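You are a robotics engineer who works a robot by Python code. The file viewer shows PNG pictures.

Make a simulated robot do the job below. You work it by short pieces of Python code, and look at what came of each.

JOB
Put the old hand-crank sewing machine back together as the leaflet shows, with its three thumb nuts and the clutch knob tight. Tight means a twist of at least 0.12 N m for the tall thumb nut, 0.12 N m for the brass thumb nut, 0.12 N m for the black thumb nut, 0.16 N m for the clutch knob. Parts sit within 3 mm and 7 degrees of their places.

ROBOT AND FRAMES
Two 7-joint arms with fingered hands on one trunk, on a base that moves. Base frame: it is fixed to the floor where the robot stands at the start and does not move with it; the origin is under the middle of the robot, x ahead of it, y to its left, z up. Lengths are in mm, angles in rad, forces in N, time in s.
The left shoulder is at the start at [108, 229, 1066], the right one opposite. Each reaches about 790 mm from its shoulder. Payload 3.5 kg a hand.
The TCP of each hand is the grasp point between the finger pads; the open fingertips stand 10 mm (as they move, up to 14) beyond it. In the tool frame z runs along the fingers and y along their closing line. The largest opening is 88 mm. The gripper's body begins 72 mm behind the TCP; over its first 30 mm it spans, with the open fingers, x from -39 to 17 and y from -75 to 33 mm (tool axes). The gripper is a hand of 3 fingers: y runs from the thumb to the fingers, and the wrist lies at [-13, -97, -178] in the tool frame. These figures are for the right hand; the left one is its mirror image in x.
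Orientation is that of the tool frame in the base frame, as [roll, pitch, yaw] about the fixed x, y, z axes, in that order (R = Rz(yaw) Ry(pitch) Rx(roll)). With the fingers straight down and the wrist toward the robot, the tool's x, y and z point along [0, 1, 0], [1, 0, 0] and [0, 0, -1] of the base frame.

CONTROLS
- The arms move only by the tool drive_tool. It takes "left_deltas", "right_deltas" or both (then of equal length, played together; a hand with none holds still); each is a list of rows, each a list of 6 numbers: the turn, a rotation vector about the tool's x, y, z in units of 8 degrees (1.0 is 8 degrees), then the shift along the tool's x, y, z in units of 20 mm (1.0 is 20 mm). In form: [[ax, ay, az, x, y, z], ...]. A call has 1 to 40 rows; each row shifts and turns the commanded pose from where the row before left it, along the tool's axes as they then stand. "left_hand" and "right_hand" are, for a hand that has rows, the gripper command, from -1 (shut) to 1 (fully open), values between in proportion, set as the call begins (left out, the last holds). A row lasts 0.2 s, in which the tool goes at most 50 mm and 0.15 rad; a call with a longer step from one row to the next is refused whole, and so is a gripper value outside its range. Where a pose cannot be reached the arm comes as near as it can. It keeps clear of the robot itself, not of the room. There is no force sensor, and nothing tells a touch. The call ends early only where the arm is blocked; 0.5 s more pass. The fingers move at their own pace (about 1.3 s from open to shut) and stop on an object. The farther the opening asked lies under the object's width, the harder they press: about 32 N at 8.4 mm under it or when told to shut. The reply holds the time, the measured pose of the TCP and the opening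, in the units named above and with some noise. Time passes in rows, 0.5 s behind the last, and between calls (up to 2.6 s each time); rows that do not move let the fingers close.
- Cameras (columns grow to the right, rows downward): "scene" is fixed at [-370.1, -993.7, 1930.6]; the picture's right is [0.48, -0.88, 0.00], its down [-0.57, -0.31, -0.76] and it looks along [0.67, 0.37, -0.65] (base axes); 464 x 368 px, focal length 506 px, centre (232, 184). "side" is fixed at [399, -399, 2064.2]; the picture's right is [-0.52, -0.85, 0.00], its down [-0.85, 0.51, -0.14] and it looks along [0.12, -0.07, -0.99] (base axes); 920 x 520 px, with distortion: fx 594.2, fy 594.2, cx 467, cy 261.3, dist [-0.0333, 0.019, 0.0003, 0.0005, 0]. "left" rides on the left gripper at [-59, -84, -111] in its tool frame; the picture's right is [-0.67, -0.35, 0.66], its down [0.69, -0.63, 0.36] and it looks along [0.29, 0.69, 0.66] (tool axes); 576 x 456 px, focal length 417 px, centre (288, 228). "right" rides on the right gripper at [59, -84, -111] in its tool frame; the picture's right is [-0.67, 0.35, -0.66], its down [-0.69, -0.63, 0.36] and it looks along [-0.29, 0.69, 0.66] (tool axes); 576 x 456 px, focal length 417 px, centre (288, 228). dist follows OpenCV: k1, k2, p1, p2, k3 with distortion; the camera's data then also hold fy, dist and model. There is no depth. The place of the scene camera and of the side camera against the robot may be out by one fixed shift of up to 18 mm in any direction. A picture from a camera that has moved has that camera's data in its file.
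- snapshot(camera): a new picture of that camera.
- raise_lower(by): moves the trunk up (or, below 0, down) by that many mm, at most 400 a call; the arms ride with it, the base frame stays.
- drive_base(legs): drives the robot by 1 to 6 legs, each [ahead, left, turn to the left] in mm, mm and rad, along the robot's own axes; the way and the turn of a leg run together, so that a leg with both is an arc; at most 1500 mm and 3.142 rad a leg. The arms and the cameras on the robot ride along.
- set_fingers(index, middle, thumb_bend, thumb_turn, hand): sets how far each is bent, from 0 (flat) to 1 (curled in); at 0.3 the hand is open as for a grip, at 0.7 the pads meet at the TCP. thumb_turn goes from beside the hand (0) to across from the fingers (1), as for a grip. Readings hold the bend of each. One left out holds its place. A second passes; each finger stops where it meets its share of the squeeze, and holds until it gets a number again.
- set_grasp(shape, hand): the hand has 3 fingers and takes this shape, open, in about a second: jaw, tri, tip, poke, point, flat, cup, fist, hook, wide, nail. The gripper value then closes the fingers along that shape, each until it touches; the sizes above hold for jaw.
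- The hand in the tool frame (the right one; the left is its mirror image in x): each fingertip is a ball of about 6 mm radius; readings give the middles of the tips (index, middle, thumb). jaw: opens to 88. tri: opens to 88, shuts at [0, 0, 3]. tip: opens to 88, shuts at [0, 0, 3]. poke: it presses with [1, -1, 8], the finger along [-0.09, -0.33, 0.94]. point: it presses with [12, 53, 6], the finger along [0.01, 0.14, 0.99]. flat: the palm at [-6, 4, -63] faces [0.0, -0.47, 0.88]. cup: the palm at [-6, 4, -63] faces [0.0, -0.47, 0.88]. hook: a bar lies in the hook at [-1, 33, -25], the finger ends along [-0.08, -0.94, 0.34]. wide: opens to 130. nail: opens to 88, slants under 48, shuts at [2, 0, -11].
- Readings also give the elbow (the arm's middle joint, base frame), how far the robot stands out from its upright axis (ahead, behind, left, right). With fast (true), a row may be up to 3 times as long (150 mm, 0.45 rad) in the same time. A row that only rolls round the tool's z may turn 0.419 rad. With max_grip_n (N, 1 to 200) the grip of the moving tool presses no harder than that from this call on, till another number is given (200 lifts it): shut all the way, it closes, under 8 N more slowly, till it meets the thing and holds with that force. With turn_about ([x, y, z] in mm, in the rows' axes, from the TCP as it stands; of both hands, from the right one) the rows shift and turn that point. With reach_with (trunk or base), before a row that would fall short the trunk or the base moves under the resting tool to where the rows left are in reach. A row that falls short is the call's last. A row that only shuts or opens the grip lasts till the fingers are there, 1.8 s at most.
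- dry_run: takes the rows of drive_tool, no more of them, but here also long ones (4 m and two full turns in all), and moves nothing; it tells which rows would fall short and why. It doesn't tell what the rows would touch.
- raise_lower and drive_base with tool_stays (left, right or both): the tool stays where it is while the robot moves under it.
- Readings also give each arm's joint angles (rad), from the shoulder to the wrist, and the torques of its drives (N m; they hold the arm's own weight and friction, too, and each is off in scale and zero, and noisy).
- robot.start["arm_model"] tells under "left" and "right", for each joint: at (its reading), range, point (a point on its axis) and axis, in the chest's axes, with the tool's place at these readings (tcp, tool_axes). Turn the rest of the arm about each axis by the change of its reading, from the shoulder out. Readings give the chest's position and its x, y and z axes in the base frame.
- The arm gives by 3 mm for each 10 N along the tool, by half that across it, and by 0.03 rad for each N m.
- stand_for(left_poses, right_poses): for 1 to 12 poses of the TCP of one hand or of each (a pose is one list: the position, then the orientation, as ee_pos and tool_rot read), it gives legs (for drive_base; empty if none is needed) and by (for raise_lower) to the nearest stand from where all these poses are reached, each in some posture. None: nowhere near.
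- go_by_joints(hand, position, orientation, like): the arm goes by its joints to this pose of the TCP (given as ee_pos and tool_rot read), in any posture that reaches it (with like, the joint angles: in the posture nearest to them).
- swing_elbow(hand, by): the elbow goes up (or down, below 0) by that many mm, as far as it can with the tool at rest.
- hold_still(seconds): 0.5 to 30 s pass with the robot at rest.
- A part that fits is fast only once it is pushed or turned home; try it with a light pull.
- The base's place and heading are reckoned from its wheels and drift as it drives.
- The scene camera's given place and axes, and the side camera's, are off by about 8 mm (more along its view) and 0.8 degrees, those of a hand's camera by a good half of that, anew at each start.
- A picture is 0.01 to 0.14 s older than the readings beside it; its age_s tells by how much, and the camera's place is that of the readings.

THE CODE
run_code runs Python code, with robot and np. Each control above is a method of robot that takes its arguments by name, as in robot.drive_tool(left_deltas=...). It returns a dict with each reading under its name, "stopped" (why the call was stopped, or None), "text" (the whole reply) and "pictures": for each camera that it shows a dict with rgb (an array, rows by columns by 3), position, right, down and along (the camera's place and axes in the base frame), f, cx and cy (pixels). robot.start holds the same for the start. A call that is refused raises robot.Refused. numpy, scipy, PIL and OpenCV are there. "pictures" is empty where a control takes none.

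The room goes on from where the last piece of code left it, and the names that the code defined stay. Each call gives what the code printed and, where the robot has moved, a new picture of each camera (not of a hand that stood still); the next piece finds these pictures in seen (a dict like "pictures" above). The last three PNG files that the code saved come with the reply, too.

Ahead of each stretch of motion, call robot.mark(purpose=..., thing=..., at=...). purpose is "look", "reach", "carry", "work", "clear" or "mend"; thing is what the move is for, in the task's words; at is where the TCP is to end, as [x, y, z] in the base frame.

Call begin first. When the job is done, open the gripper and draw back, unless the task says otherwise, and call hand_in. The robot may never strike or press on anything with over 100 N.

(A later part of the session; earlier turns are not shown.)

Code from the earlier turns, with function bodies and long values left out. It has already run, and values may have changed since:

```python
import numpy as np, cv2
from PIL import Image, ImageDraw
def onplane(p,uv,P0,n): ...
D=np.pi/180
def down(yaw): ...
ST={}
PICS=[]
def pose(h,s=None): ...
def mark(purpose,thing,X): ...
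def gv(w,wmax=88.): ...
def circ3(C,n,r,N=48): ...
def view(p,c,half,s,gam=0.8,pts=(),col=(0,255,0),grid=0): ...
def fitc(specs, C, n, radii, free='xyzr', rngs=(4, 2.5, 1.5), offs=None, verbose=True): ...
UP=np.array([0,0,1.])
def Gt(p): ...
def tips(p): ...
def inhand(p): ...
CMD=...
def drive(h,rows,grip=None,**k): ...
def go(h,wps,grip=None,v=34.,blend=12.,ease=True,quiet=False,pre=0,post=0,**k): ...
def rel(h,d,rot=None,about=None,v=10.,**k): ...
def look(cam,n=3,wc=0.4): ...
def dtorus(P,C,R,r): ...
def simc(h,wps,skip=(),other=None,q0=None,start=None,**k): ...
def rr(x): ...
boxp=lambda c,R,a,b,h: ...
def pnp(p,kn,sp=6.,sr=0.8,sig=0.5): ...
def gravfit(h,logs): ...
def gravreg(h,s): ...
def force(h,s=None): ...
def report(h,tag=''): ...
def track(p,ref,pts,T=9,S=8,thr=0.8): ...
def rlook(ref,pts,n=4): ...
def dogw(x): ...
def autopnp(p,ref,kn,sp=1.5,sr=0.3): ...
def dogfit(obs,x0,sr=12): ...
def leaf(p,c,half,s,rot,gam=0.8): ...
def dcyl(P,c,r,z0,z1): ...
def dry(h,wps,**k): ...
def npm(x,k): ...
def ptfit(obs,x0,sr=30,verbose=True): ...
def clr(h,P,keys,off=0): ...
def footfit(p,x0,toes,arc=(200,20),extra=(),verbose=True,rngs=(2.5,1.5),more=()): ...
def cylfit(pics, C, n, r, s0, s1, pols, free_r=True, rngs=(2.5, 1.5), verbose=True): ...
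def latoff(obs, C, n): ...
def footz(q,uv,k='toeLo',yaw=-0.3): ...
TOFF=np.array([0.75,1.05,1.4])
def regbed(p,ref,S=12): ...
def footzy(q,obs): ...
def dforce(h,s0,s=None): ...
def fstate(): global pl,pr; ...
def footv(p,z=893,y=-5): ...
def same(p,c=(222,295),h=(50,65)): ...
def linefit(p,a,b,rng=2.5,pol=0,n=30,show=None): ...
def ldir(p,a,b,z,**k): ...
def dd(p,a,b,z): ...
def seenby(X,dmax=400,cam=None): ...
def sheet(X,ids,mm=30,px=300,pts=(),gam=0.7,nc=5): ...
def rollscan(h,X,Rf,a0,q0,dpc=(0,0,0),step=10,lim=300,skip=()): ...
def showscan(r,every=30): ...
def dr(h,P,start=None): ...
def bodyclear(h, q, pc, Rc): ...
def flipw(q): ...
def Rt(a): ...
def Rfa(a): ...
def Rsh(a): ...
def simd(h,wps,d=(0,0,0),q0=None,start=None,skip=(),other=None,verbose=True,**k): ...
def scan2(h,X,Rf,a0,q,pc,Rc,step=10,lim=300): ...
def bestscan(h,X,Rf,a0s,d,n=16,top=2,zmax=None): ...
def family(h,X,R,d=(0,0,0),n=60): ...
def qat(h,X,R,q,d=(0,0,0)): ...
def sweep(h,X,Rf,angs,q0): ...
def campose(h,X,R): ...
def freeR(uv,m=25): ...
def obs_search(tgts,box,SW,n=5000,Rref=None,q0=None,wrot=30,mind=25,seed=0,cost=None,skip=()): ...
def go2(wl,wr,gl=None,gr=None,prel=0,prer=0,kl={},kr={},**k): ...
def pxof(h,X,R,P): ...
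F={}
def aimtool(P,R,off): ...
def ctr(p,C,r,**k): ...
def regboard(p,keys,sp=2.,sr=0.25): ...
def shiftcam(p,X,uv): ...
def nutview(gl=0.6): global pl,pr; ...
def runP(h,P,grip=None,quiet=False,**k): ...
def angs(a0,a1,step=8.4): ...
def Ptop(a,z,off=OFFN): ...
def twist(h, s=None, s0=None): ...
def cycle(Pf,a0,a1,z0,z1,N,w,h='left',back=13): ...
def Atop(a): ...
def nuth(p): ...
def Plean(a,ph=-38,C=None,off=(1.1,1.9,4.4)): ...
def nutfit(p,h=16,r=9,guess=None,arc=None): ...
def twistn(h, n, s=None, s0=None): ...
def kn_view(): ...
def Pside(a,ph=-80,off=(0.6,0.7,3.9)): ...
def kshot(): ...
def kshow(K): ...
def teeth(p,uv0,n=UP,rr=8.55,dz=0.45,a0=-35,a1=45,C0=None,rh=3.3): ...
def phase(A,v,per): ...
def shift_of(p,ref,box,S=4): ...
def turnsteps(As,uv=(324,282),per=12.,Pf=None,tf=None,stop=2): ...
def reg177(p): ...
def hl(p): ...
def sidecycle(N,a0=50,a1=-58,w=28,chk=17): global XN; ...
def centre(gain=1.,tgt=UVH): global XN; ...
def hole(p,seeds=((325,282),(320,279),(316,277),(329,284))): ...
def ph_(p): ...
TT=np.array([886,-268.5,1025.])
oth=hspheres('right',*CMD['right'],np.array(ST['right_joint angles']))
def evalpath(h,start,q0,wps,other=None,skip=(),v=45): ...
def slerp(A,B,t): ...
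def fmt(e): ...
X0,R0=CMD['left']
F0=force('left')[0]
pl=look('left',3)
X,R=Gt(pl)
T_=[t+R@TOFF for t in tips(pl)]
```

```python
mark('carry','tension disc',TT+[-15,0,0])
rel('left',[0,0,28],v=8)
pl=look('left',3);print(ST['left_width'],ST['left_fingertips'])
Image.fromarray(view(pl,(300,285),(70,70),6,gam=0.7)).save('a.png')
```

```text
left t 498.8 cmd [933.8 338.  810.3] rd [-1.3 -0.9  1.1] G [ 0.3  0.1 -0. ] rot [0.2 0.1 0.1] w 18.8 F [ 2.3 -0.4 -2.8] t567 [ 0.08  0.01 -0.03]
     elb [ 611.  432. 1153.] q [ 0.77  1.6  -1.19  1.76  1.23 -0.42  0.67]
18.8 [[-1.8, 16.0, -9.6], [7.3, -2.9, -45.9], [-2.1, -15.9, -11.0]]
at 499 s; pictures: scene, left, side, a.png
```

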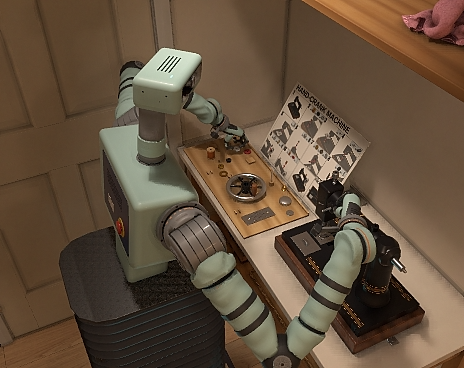

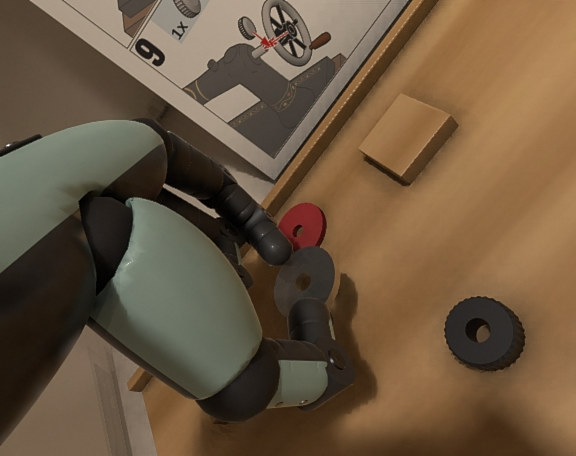

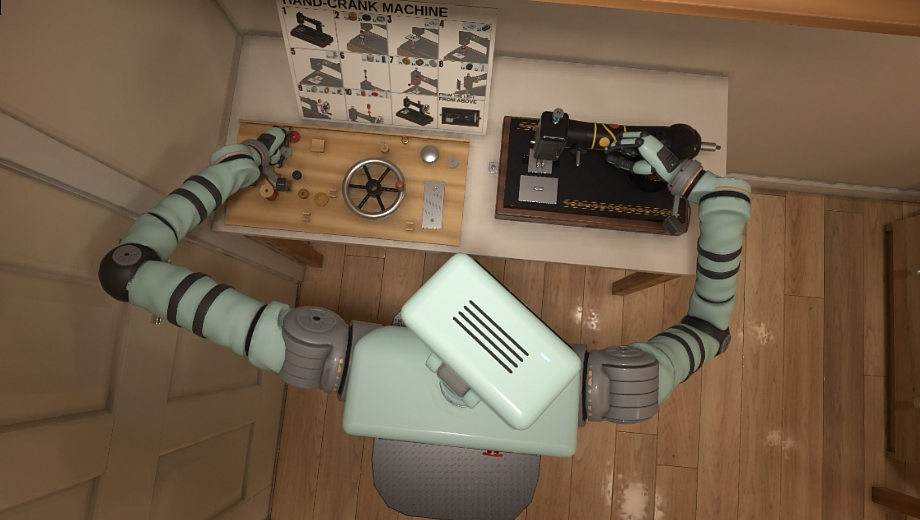

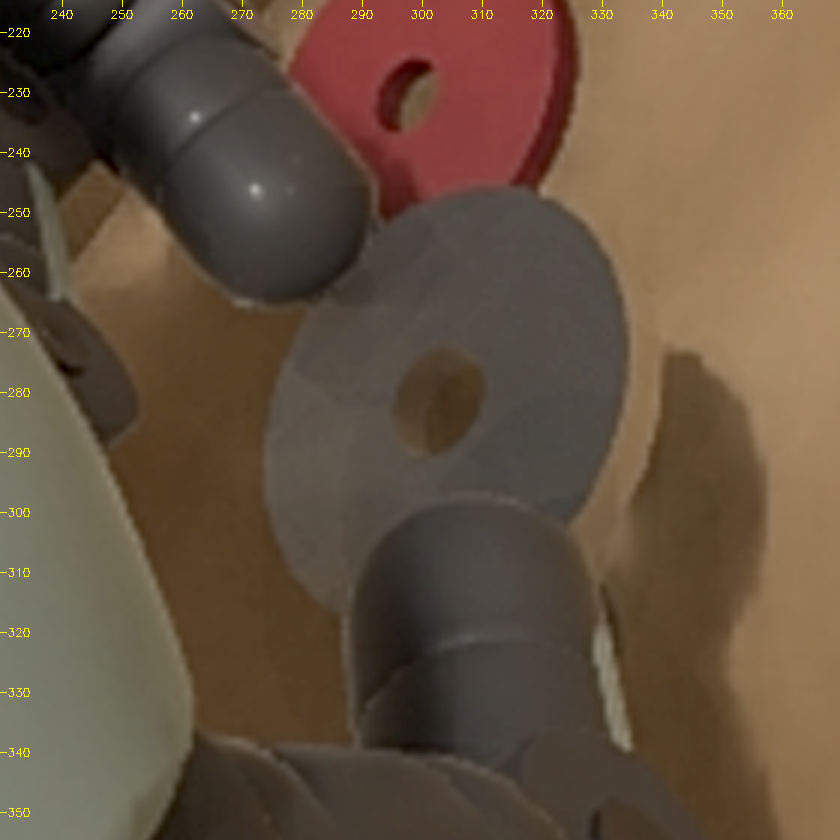

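```python
PI={p['id']:p for p in PICS};ids=[i for i in PI if i>=304 and PI[i]['cam']=='left'];print(ids)
def discin(p,uv,r=13.15,rh=3.35,z=-4.6,free='xyzn',arc=(-150,25),verbose=False):
    q=inhand(p);C=onplane(q,uv,np.array([0,0,z]),UP)
    f=fitc([(q,0,{'arc':[(130,205),(240,385)]}),(q,1,{})],C,UP,[r,rh],free=free,rngs=(3,2,1.2),verbose=verbose);return f,q
ims=[]
for i,uv in zip(ids[1:],[(296,283),(296,283.5),(297,283.5),(303,281.5)]):
    f,q=discin(PI[i],uv,verbose=True,free='xyn');print('   tips',PI[i]['st']['left_fingertips'][::2]);ims.append(view(q,(300,285),(45,55),4.5,gam=0.7,pts=f['rings']))
Image.fromarray(np.hstack(ims)).save('a.png')
```

```text
[304, 306, 307, 308, 309]
C [ 0.31  3.25 -4.6 ] n [0.012, 0.022, 1.0] r [13.15  3.35] o [0. 0.] N [43, 65] med 0.16
   tips [[-1.6, 18.0, -10.5], [-2.1, -19.1, -11.8]]
C [ 0.14  2.69 -4.6 ] n [0.025, 0.02, 0.999] r [13.15  3.35] o [0. 0.] N [40, 65] med 0.14
   tips [[-2.2, 15.8, -11.1], [-1.0, -17.3, -12.0]]
C [-0.34  2.72 -4.6 ] n [0.019, 0.026, 0.999] r [13.15  3.35] o [0. 0.] N [42, 58] med 0.14
   tips [[-2.2, 15.8, -11.1], [-1.8, -16.4, -12.1]]
C [-2.4   1.42 -4.6 ] n [0.039, -0.032, 0.999] r [13.15  3.35] o [0. 0.] N [45, 57] med 0.12
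   tips [[-1.8, 16.0, -9.6], [-2.1, -15.9, -11.0]]
at 499 s; pictures: a.png
```

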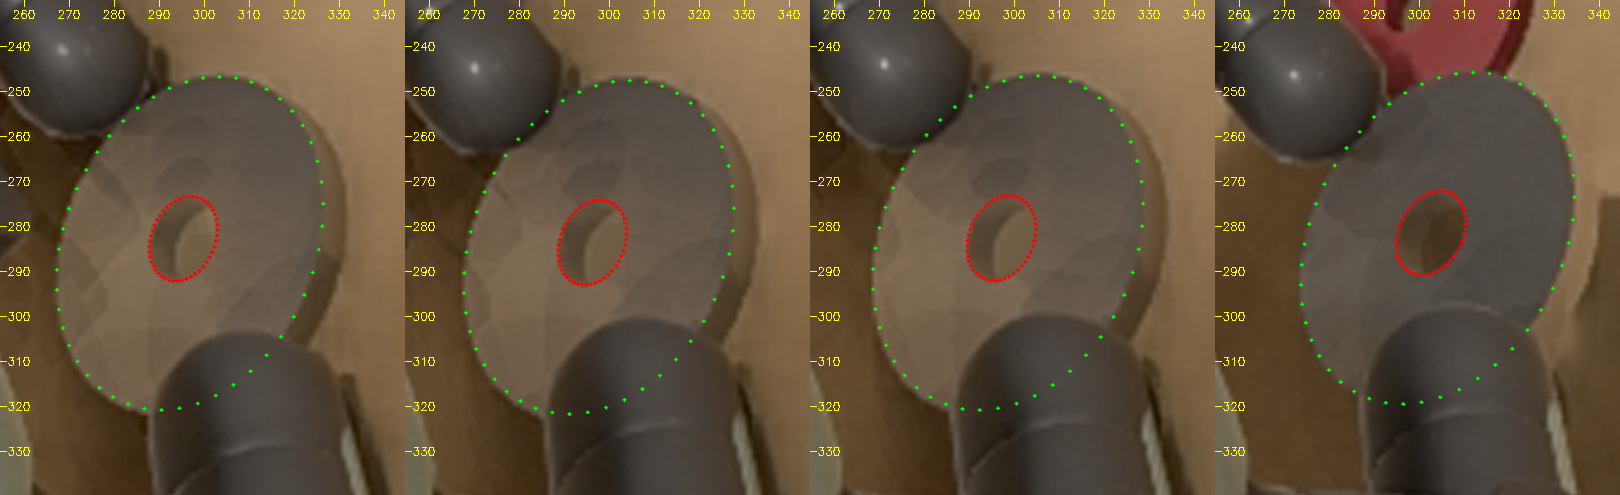

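```python
X0,R0=CMD['left']
go('left',[(X0+[-4,-10,22],down(-12))],v=5,quiet=True)
pl=look('left',3);print(ST['left_width'],ST['left_fingertips'],ST['clock'])
f,q=discin(pl,(303,281.5),verbose=True,free='xyn')
Image.fromarray(view(q,(300,285),(70,70),6,gam=0.7,pts=f['rings'])).save('a.png')
```

```text
18.8 [[-1.8, 16.0, -9.6], [7.3, -2.9, -45.9], [-2.1, -15.9, -11.0]] 500.7
C [-2.46  1.35 -4.6 ] n [0.048, -0.034, 0.998] r [13.15  3.35] o [0. 0.] N [45, 60] med 0.15
at 501 s; pictures: scene, left, side, a.png
```

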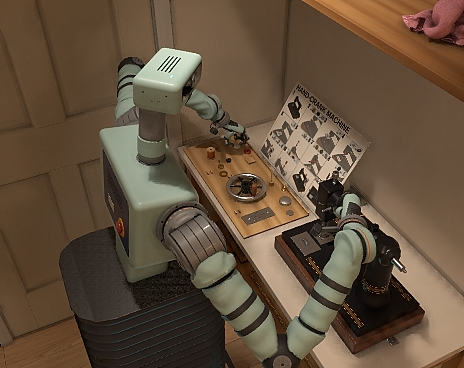

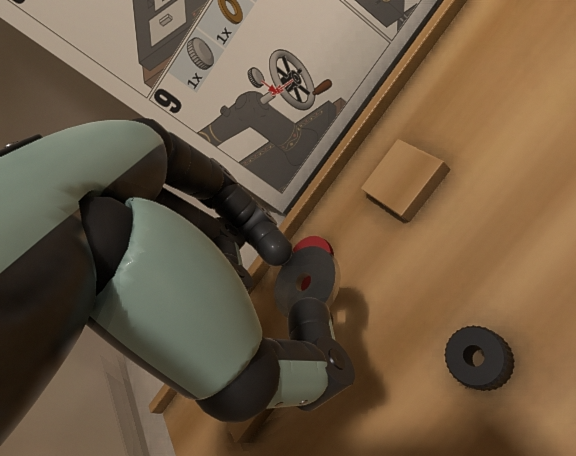

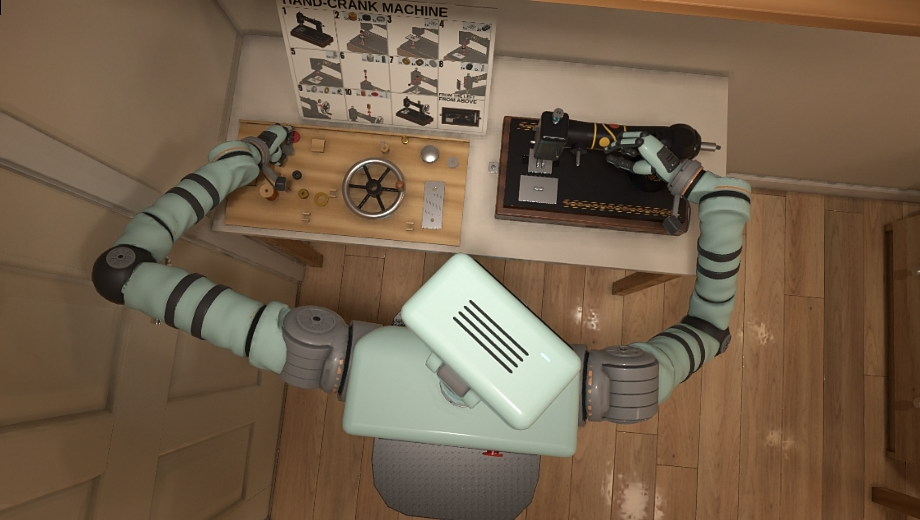

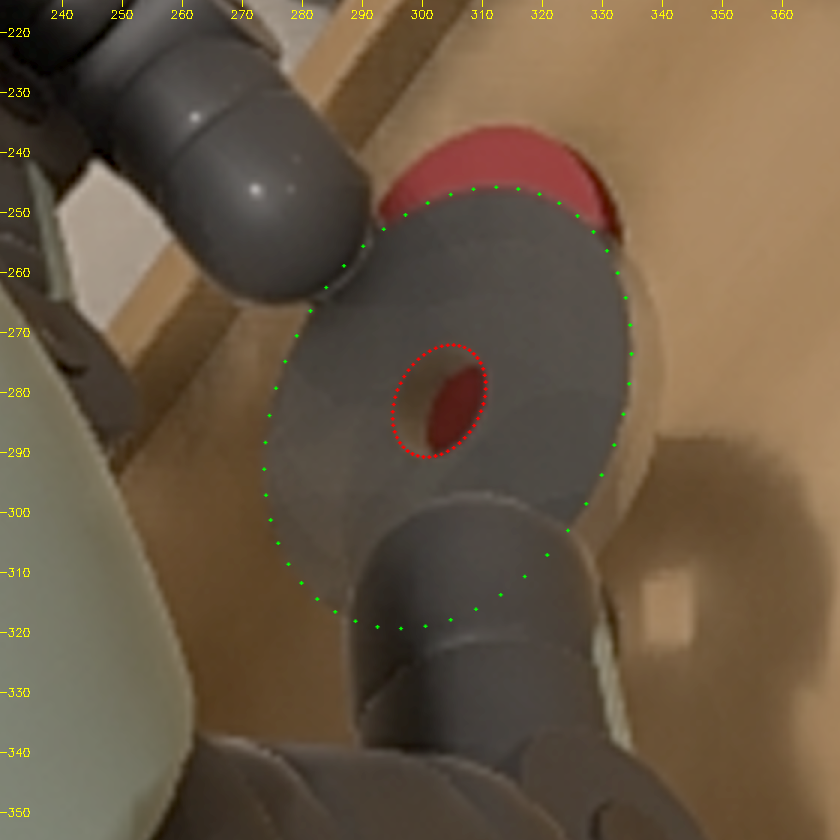

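```python
import inspect
np.set_printoptions(precision=2,suppress=True,linewidth=160)
print(CMD['left'][0],CMD['left'][1]); print(CMD['right'][0])
print(pose('left')); print(TT, D, TOFF)
print(ST.keys() if isinstance(ST,dict) else type(ST))
import dis
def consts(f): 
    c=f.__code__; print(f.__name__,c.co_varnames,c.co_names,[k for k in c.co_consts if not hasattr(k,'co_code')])
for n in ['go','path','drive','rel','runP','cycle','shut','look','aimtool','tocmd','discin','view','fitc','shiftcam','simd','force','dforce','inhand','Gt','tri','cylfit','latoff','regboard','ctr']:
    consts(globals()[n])
wps=[((929.8,328,860),down(-12)),((900,100,960),down(-45)),((850,-130,1020),slerp(down(-80),Rt(120),0.15)),(TT+np.array([-55,25,0]),slerp(down(-80),Rt(120),0.8)),(TT+np.array([-35,0,0]),Rt(120))]
r=simd('left',wps)
```

```text
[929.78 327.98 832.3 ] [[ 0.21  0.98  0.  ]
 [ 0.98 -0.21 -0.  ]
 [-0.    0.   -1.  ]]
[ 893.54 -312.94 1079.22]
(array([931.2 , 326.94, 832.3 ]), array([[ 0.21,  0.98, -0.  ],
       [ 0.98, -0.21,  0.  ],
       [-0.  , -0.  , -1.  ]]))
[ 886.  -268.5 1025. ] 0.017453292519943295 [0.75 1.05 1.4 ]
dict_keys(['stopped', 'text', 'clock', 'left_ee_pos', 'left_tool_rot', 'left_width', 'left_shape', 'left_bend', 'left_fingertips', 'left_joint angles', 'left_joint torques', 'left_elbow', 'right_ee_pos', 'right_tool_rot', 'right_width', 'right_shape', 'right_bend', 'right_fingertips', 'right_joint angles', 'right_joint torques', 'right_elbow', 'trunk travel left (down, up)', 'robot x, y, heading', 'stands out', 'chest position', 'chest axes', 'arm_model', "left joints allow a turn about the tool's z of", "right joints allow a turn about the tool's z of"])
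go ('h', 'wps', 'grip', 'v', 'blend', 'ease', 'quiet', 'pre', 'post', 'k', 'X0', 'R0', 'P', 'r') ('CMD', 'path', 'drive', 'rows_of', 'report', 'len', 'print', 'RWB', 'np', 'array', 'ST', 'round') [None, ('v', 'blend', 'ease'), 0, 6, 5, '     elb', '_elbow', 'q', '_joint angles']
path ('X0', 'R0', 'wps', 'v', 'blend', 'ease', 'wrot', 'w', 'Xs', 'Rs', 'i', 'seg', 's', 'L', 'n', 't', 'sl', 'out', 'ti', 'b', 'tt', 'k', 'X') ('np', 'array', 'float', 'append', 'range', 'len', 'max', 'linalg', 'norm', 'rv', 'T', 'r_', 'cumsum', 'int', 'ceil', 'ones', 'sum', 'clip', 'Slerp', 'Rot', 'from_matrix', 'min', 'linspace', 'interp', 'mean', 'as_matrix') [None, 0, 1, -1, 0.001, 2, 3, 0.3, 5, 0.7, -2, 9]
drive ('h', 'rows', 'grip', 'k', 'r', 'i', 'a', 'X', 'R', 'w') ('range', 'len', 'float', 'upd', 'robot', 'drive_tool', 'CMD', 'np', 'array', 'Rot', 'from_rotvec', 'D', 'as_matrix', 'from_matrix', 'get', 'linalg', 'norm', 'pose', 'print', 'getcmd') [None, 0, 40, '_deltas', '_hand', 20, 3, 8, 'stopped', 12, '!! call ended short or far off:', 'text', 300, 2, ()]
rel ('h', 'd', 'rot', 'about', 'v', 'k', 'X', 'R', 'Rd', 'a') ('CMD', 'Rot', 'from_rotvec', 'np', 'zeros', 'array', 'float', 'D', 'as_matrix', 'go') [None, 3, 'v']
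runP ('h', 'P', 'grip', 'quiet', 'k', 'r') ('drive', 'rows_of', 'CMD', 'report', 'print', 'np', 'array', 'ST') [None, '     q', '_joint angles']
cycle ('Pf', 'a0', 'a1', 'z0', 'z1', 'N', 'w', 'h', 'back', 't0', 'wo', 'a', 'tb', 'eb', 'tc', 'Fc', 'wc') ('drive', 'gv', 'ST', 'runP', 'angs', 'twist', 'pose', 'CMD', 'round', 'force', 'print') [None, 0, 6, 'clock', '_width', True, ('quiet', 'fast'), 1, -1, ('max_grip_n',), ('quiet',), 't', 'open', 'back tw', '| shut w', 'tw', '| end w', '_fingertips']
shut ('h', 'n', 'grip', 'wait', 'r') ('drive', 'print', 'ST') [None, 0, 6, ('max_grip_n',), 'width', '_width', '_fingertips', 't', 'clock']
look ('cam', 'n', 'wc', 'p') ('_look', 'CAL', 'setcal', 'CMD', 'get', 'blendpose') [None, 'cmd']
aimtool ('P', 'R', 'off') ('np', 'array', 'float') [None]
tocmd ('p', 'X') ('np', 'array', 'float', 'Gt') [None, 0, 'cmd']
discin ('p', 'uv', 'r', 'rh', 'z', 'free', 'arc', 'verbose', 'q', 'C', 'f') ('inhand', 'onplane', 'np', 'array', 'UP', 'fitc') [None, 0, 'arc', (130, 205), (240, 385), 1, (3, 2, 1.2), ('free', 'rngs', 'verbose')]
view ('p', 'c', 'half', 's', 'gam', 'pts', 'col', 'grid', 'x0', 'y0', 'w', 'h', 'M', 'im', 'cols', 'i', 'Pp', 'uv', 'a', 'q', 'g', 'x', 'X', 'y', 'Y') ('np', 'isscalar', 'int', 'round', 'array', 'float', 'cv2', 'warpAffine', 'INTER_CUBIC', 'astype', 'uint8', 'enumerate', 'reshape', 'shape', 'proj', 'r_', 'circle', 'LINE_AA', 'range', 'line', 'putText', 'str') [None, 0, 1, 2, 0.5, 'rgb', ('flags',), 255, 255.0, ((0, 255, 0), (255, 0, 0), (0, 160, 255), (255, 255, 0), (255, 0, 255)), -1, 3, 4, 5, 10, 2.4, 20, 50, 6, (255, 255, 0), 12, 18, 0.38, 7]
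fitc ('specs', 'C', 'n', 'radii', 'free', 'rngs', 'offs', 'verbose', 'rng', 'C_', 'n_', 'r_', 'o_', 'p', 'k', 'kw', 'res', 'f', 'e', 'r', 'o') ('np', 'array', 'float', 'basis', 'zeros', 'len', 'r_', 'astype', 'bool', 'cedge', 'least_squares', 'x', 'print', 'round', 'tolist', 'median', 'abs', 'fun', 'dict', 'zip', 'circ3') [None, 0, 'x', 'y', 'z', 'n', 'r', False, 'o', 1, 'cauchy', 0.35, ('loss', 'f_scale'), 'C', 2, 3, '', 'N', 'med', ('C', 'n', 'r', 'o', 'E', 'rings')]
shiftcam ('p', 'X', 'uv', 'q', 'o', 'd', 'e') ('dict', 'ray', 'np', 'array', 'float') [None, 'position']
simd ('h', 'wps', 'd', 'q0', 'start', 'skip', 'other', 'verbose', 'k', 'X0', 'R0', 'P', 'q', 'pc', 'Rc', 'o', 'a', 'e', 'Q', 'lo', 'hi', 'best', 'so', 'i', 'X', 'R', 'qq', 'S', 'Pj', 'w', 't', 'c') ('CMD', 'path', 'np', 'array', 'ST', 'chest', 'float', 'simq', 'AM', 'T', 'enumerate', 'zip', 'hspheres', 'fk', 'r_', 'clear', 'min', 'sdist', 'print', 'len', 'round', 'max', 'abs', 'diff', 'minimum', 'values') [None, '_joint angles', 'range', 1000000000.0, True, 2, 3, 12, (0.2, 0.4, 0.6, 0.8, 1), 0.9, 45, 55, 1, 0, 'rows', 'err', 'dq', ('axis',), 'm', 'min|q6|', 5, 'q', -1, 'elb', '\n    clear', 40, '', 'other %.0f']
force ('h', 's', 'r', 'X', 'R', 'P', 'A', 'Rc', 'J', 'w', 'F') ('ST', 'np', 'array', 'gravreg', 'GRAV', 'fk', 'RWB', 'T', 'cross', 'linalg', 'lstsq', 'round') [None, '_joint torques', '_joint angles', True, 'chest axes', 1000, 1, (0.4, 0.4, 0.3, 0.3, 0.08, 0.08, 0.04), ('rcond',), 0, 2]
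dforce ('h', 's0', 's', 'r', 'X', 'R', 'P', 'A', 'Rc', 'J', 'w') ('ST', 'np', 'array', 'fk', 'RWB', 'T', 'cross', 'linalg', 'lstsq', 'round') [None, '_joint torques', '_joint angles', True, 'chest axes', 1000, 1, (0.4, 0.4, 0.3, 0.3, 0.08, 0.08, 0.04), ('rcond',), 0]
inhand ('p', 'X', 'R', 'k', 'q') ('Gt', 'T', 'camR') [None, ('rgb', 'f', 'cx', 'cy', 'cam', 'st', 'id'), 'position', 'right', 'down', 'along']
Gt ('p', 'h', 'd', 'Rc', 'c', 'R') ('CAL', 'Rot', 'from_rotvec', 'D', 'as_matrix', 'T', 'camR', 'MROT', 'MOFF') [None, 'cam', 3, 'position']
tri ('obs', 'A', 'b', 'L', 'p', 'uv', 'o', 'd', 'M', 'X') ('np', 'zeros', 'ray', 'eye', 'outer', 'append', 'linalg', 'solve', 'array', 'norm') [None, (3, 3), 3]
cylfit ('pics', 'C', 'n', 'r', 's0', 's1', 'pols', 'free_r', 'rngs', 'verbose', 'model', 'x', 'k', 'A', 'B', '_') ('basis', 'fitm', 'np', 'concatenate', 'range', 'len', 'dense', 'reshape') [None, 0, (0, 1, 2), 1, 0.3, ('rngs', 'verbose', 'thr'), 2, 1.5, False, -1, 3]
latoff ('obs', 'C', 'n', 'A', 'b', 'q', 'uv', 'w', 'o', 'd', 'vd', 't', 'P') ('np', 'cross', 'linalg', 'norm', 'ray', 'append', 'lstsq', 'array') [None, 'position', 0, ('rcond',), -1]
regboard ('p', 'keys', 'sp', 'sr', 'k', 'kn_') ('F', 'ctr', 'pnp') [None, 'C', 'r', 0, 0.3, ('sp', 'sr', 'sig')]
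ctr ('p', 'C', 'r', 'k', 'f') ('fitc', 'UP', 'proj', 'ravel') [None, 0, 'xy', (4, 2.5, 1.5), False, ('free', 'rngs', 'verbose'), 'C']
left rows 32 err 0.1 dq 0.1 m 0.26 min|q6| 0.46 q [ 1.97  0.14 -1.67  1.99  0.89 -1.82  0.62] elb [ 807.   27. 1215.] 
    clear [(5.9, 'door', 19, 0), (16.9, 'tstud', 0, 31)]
at 501 s; pictures: none, as the robot has not moved
```

```python
DOFF=np.array([-2.8,0.9,-5.3])
Xe=aimtool(TT+np.array([-22,0,0]),Rt(120),DOFF); print(Xe)
wps=[((929.8,328,860),down(-12)),((900,100,960),down(-45)),((850,-130,1020),slerp(down(-80),Rt(120),0.15)),(TT+np.array([-55,25,0]),slerp(down(-80),Rt(120),0.8)),(TT+np.array([-38,2,0]),Rt(120)),(Xe,Rt(120))]
r=simd('left',wps,other=oth)
mark('carry','tension disc',Xe)
go('left',wps,v=30)
pl=look('left'); pr=look('right')
print(ST['left_width'],pl['id'],pr['id'])
from PIL import Image
Image.fromarray(np.hstack([view(pl,(288,228),(288,228),1.5),view(pr,(288,228),(288,228),1.5)])).save('a.png')
```

```text
[ 869.3  -269.12 1027.87]
left rows 32 err 0.1 dq 0.1 m 0.26 min|q6| 0.46 q [ 1.98  0.17 -1.68  1.96  0.85 -1.74  0.57] elb [ 809.   35. 1219.] 
    clear [(5.9, 'door', 19, 0), (1.8, 'tstud', 0, 31)] other 46
left t 508.8 cmd [ 869.3 -269.1 1027.9] rd [ 0.2 -0.5 -0.5] G [-0.   0.2  0.1] rot [-0.  -0.2  0.2] w 0.1 F [-0.7  0.3  0. ] t567 [-0.07 -0.02  0.01]
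     elb [ 811.   33. 1221.] q [ 1.97  0.17 -1.68  1.97  0.85 -1.76  0.58]
0.1 311 312
at 509 s; pictures: scene, left, side, a.png
```

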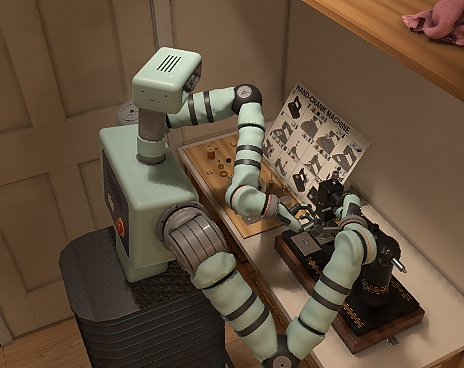

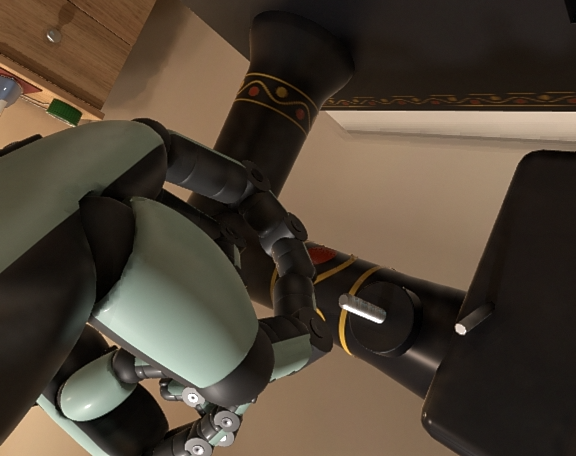

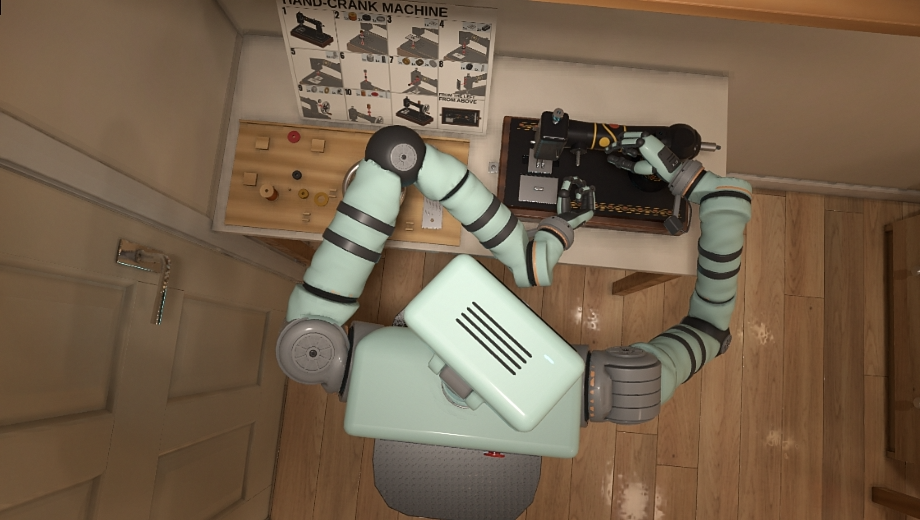

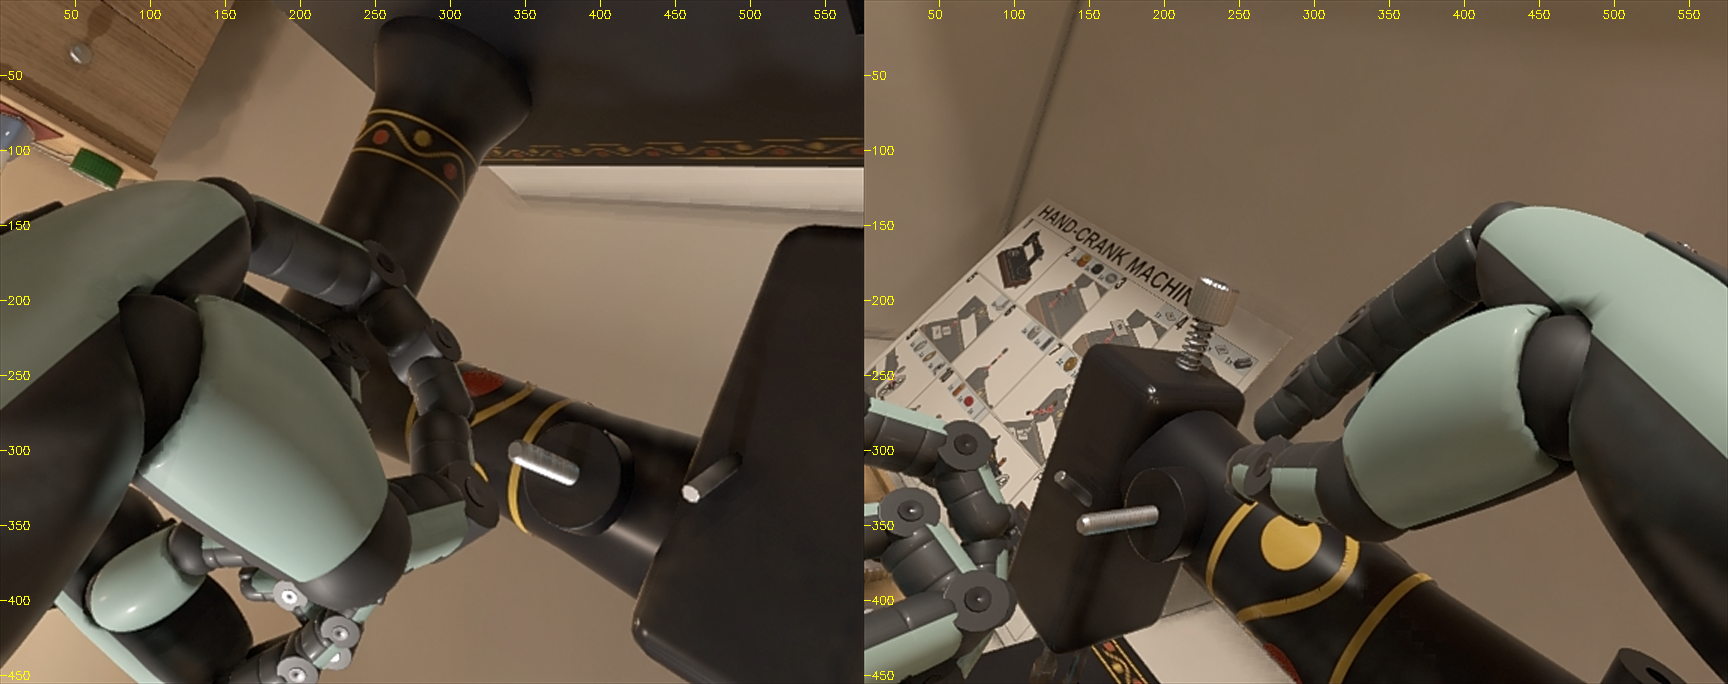

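```python
ps=look('side'); pc=look('scene')
print(ps['id'],[ (i,PI[i]['cam']) for i in range(295,313) if i in PI] if isinstance(PI,dict) else len(PI))
Image.fromarray(view(ps,(480,170),(290,130),3)).save('a.png')
Image.fromarray(view(ps,(490,175),(60,50),10)).save('b.png')
```

```text
313 [(295, 'left'), (296, 'left'), (297, 'right'), (298, 'left'), (299, 'right'), (300, 'left'), (301, 'right'), (302, 'left'), (303, 'right'), (304, 'left'), (305, 'right'), (306, 'left'), (307, 'left'), (308, 'left'), (309, 'left')]
at 509 s; pictures: a.png, b.png
```

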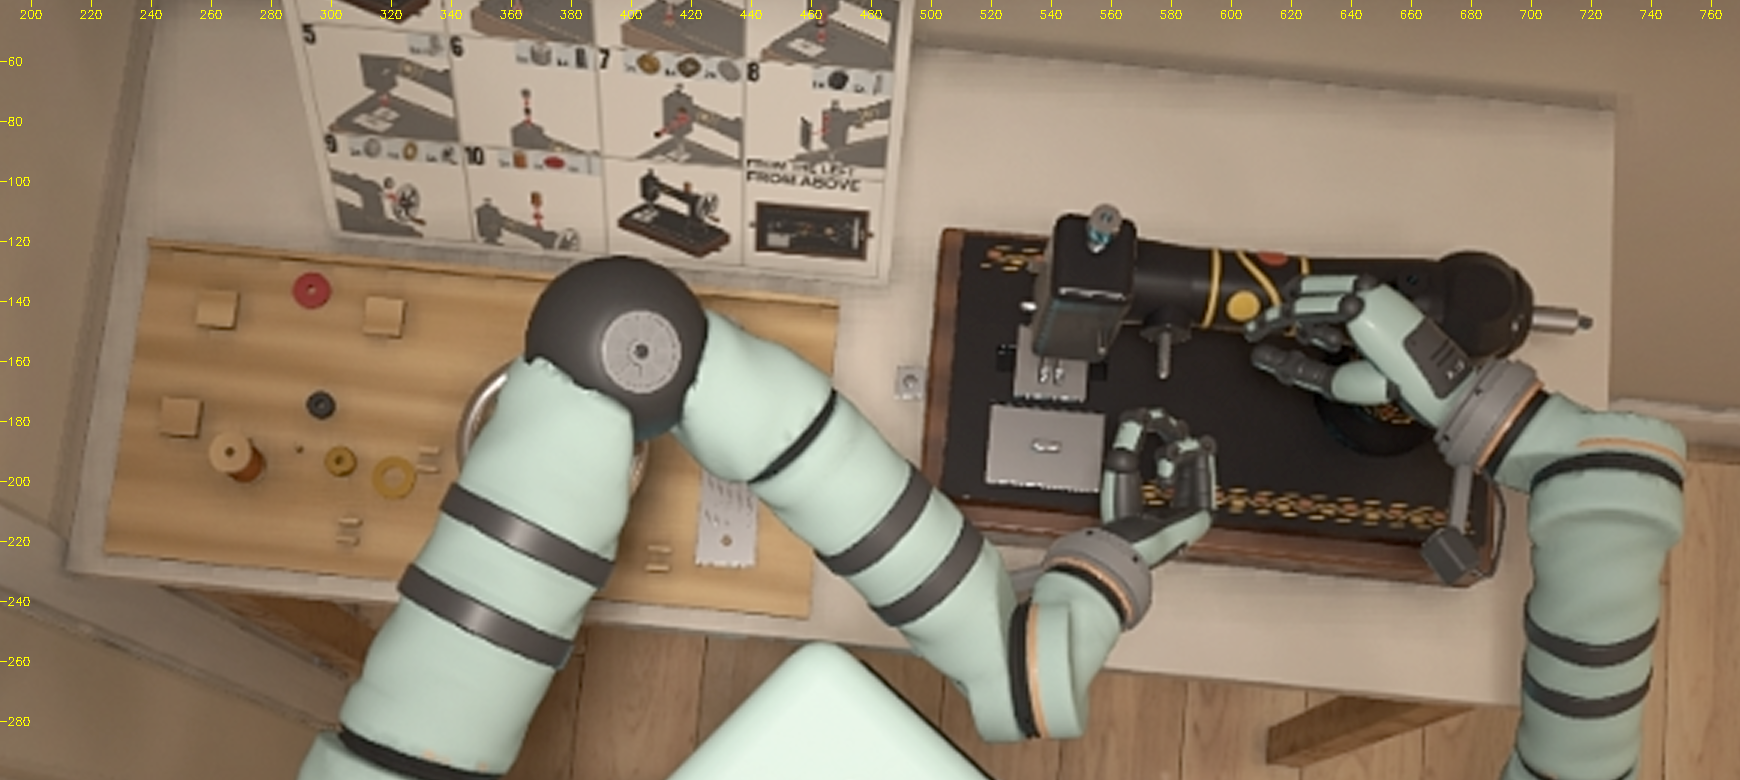

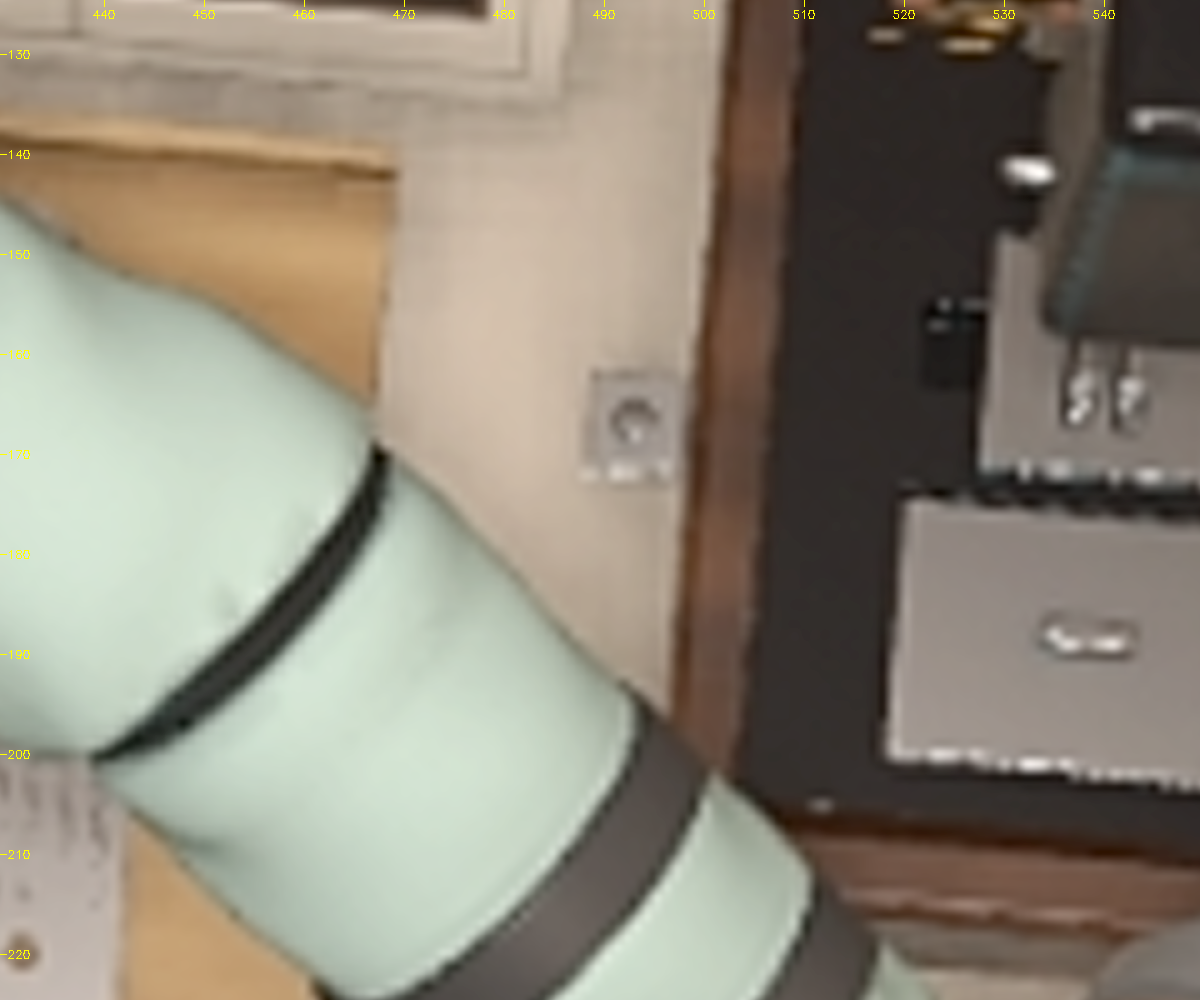

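```python
print([(i,PI[i]['cam'],round(PI[i]['st']['clock']) if 'st' in PI[i] and PI[i]['st'] else None) for i in PI if PI[i]['cam'] in('side','scene')])
Image.fromarray(view(ps,(575,205),(60,50),9,0.7)).save('a.png')
Image.fromarray(view(pc,(260,220),(130,120),5,0.7)).save('b.png')
Image.fromarray(view(ps,(460,260),(460,260),2,0.7)).save('c.png')
```

```text
[(7, 'side', 14), (8, 'scene', 14), (17, 'side', 28), (18, 'side', 28), (51, 'side', 121), (77, 'side', 163), (78, 'scene', 163), (80, 'side', 167), (81, 'scene', 167), (82, 'side', 167), (163, 'side', 272), (164, 'scene', 272)]
at 509 s; pictures: a.png, b.png, c.png
```

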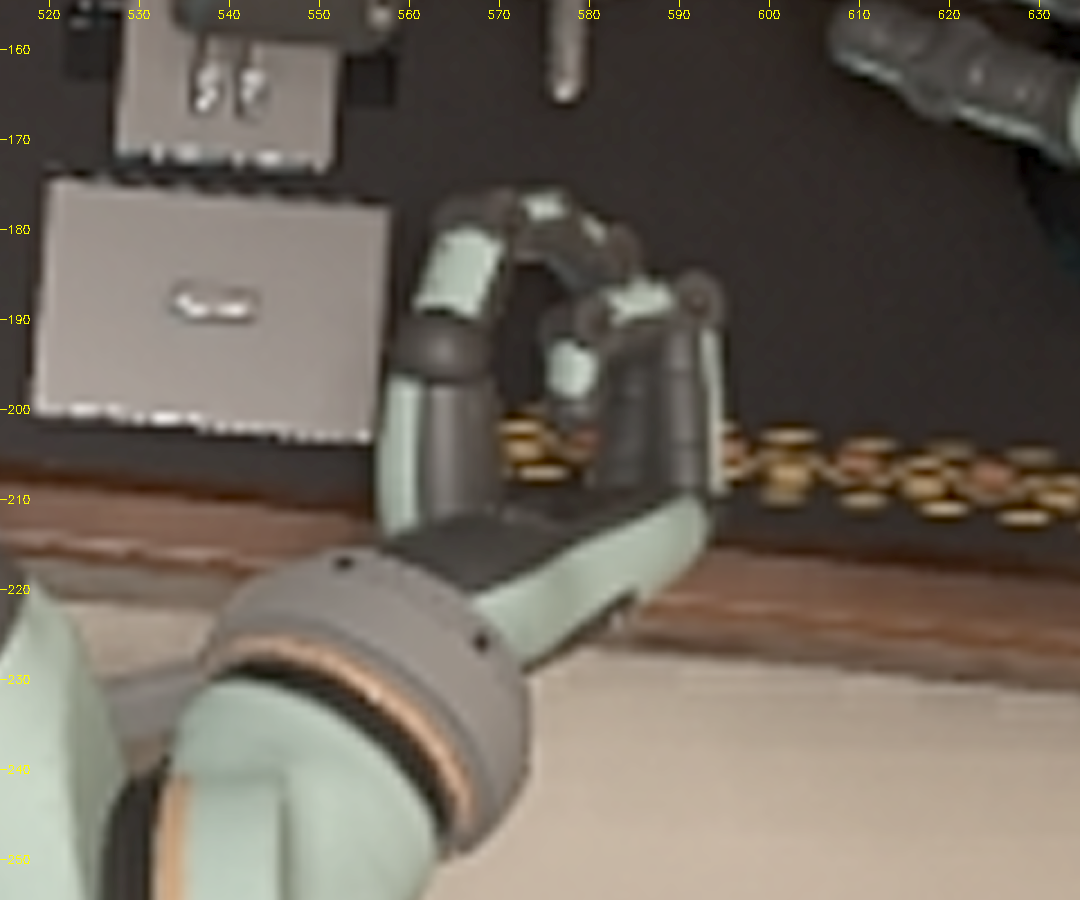

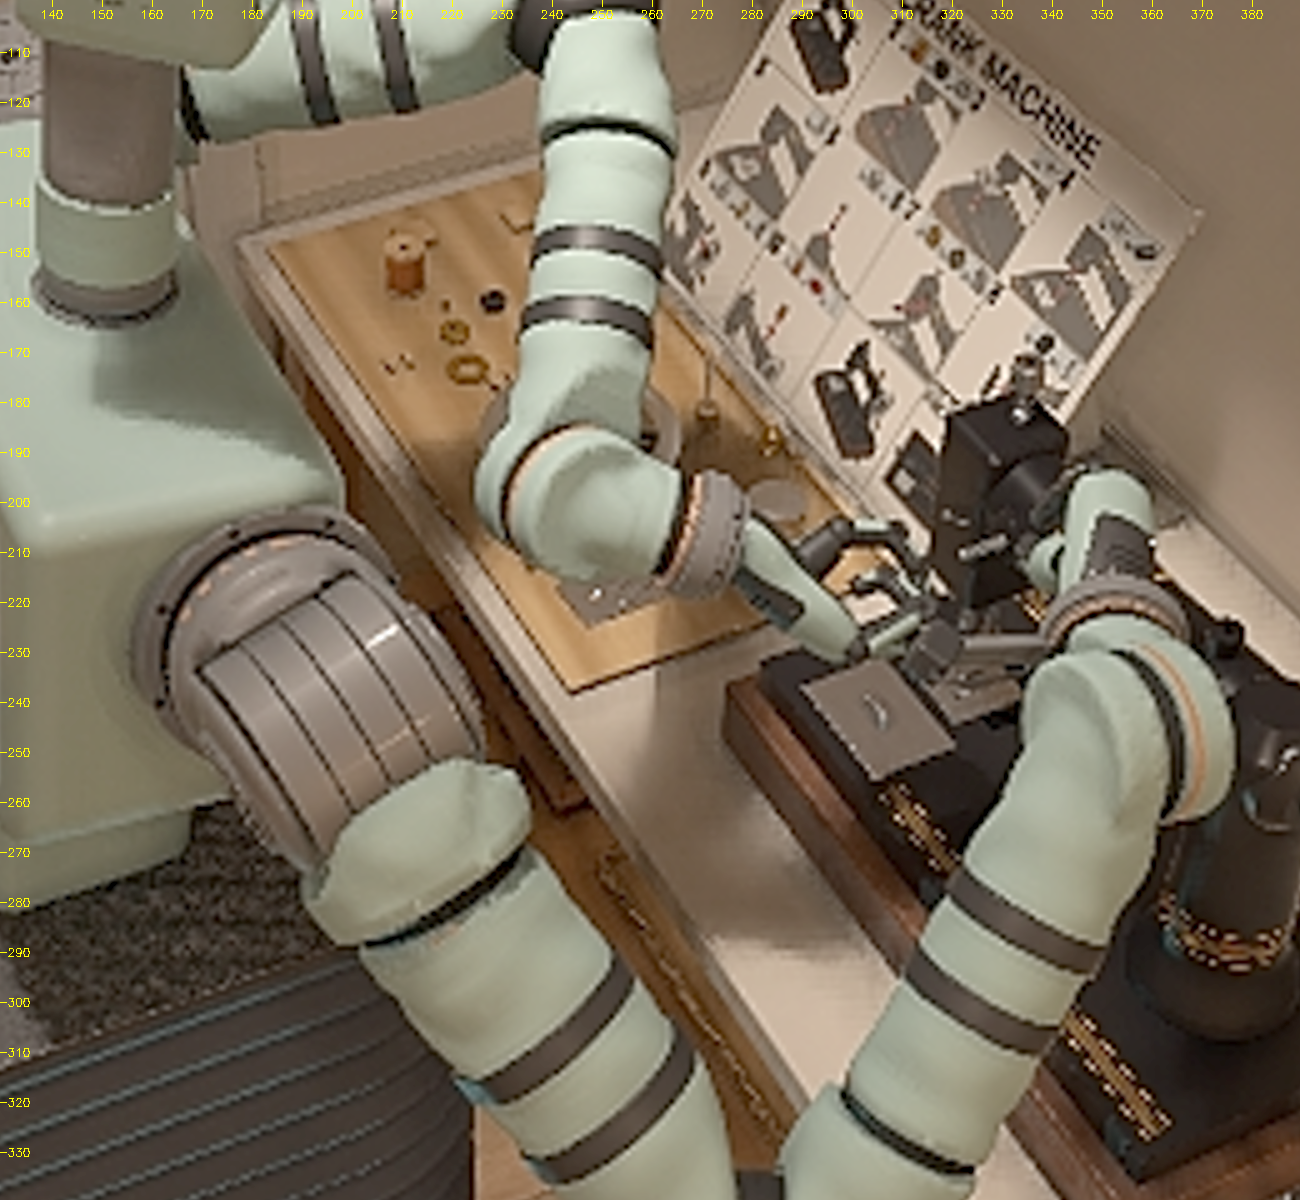

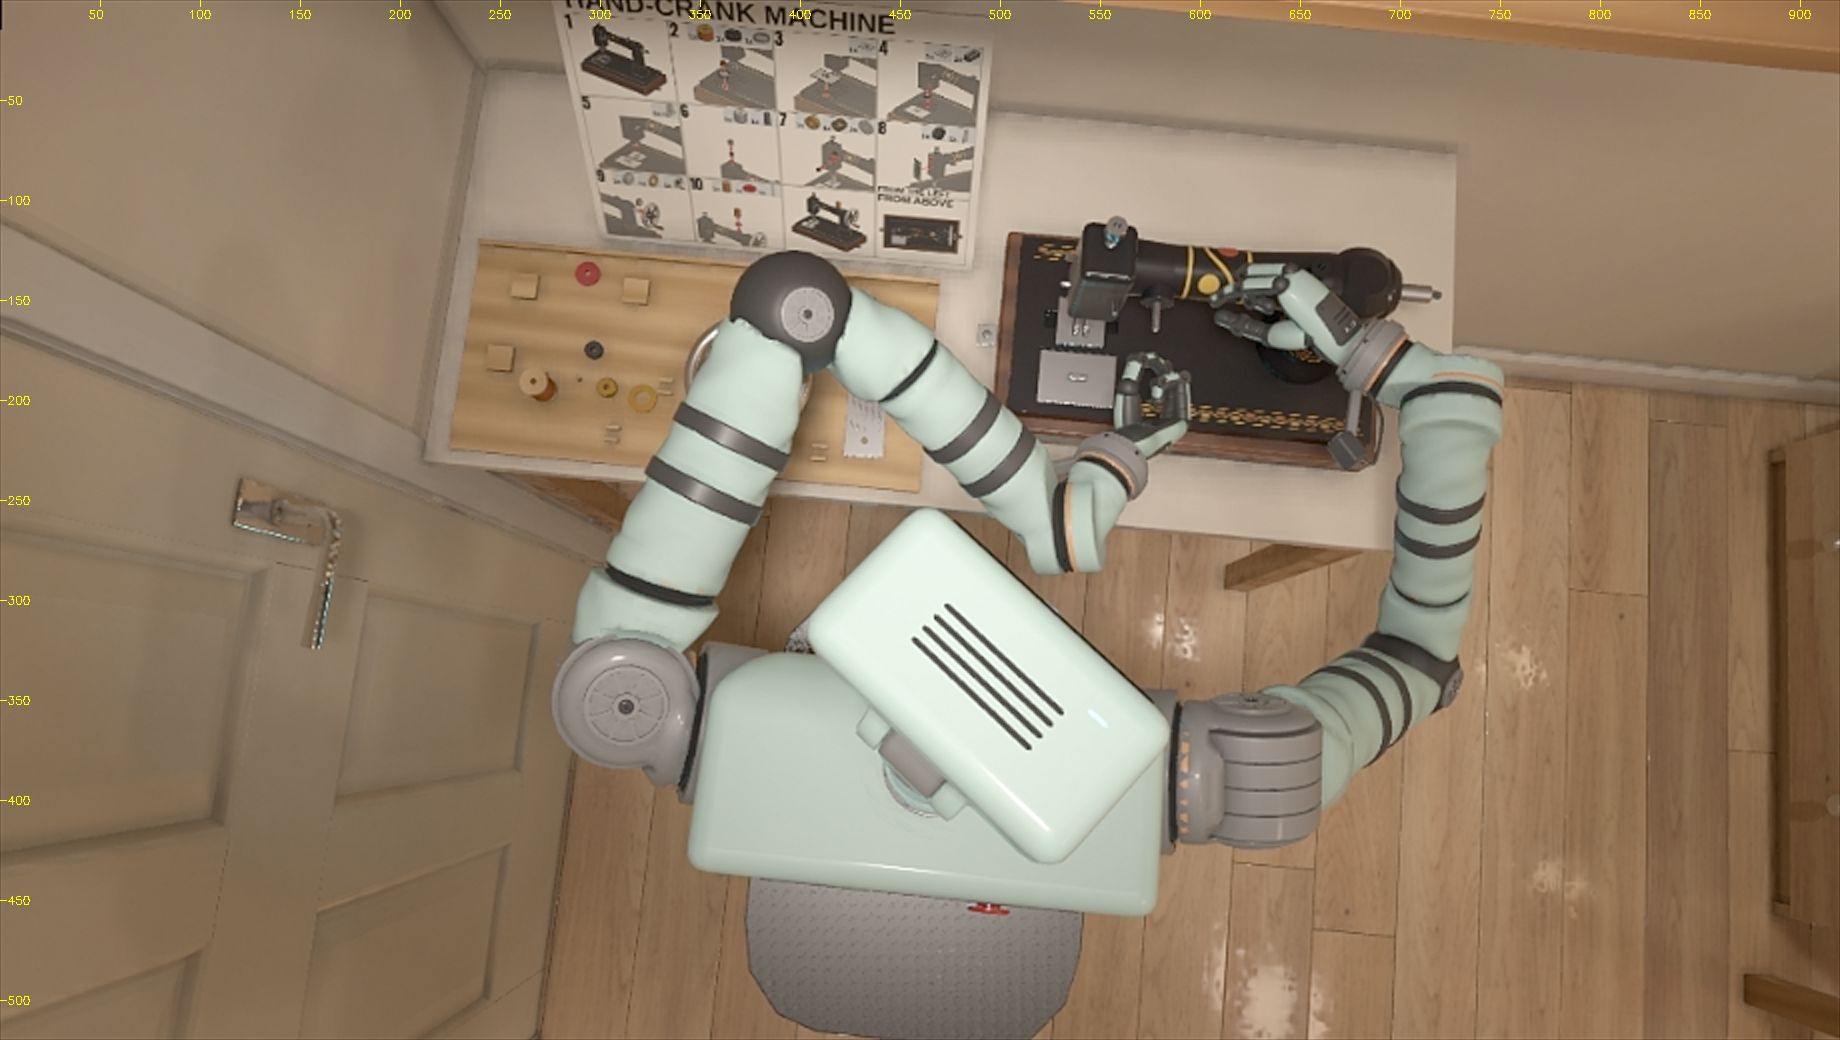

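```python
wps=[(TT+np.array([-55,25,0]),slerp(down(-80),Rt(120),0.8)),((850,-130,1020),slerp(down(-80),Rt(120),0.15)),((905,-40,960),down(-50))]
r=simd('left',wps,other=oth)
mark('mend','tension disc',wps[-1][0])
go('left',wps,grip=gv(25),v=34)
pl=look('left'); ps2=look('side'); pc2=look('scene')
Image.fromarray(view(ps2,(480,170),(290,130),3)).save('a.png')
Image.fromarray(view(pl,(288,228),(288,228),2)).save('b.png')
Image.fromarray(view(pc2,(260,220),(130,120),5,0.7)).save('c.png')
```

```text
left rows 23 err 0.1 dq 0.08 m 0.35 min|q6| 1.16 q [ 1.38  1.03 -1.19  2.12  1.47 -1.16  0.94] elb [ 772.  318. 1148.] 
    clear [(3.0, 'tstud', 0, 0)] other 49
left t 514.5 cmd [905. -40. 960.] rd [ 2.2 -0.6  0.5] G [ 1.2 -0.9 -0.9] rot [ 0.3  0.1 -0.2] w 24.4 F [-0.3  0.1  0.3] t567 [-0.08  0.04 -0.03]
     elb [ 772.  317. 1151.] q [ 1.4   1.03 -1.2   2.12  1.48 -1.17  0.95]
at 515 s; pictures: scene, left, side, a.png, b.png, c.png
```

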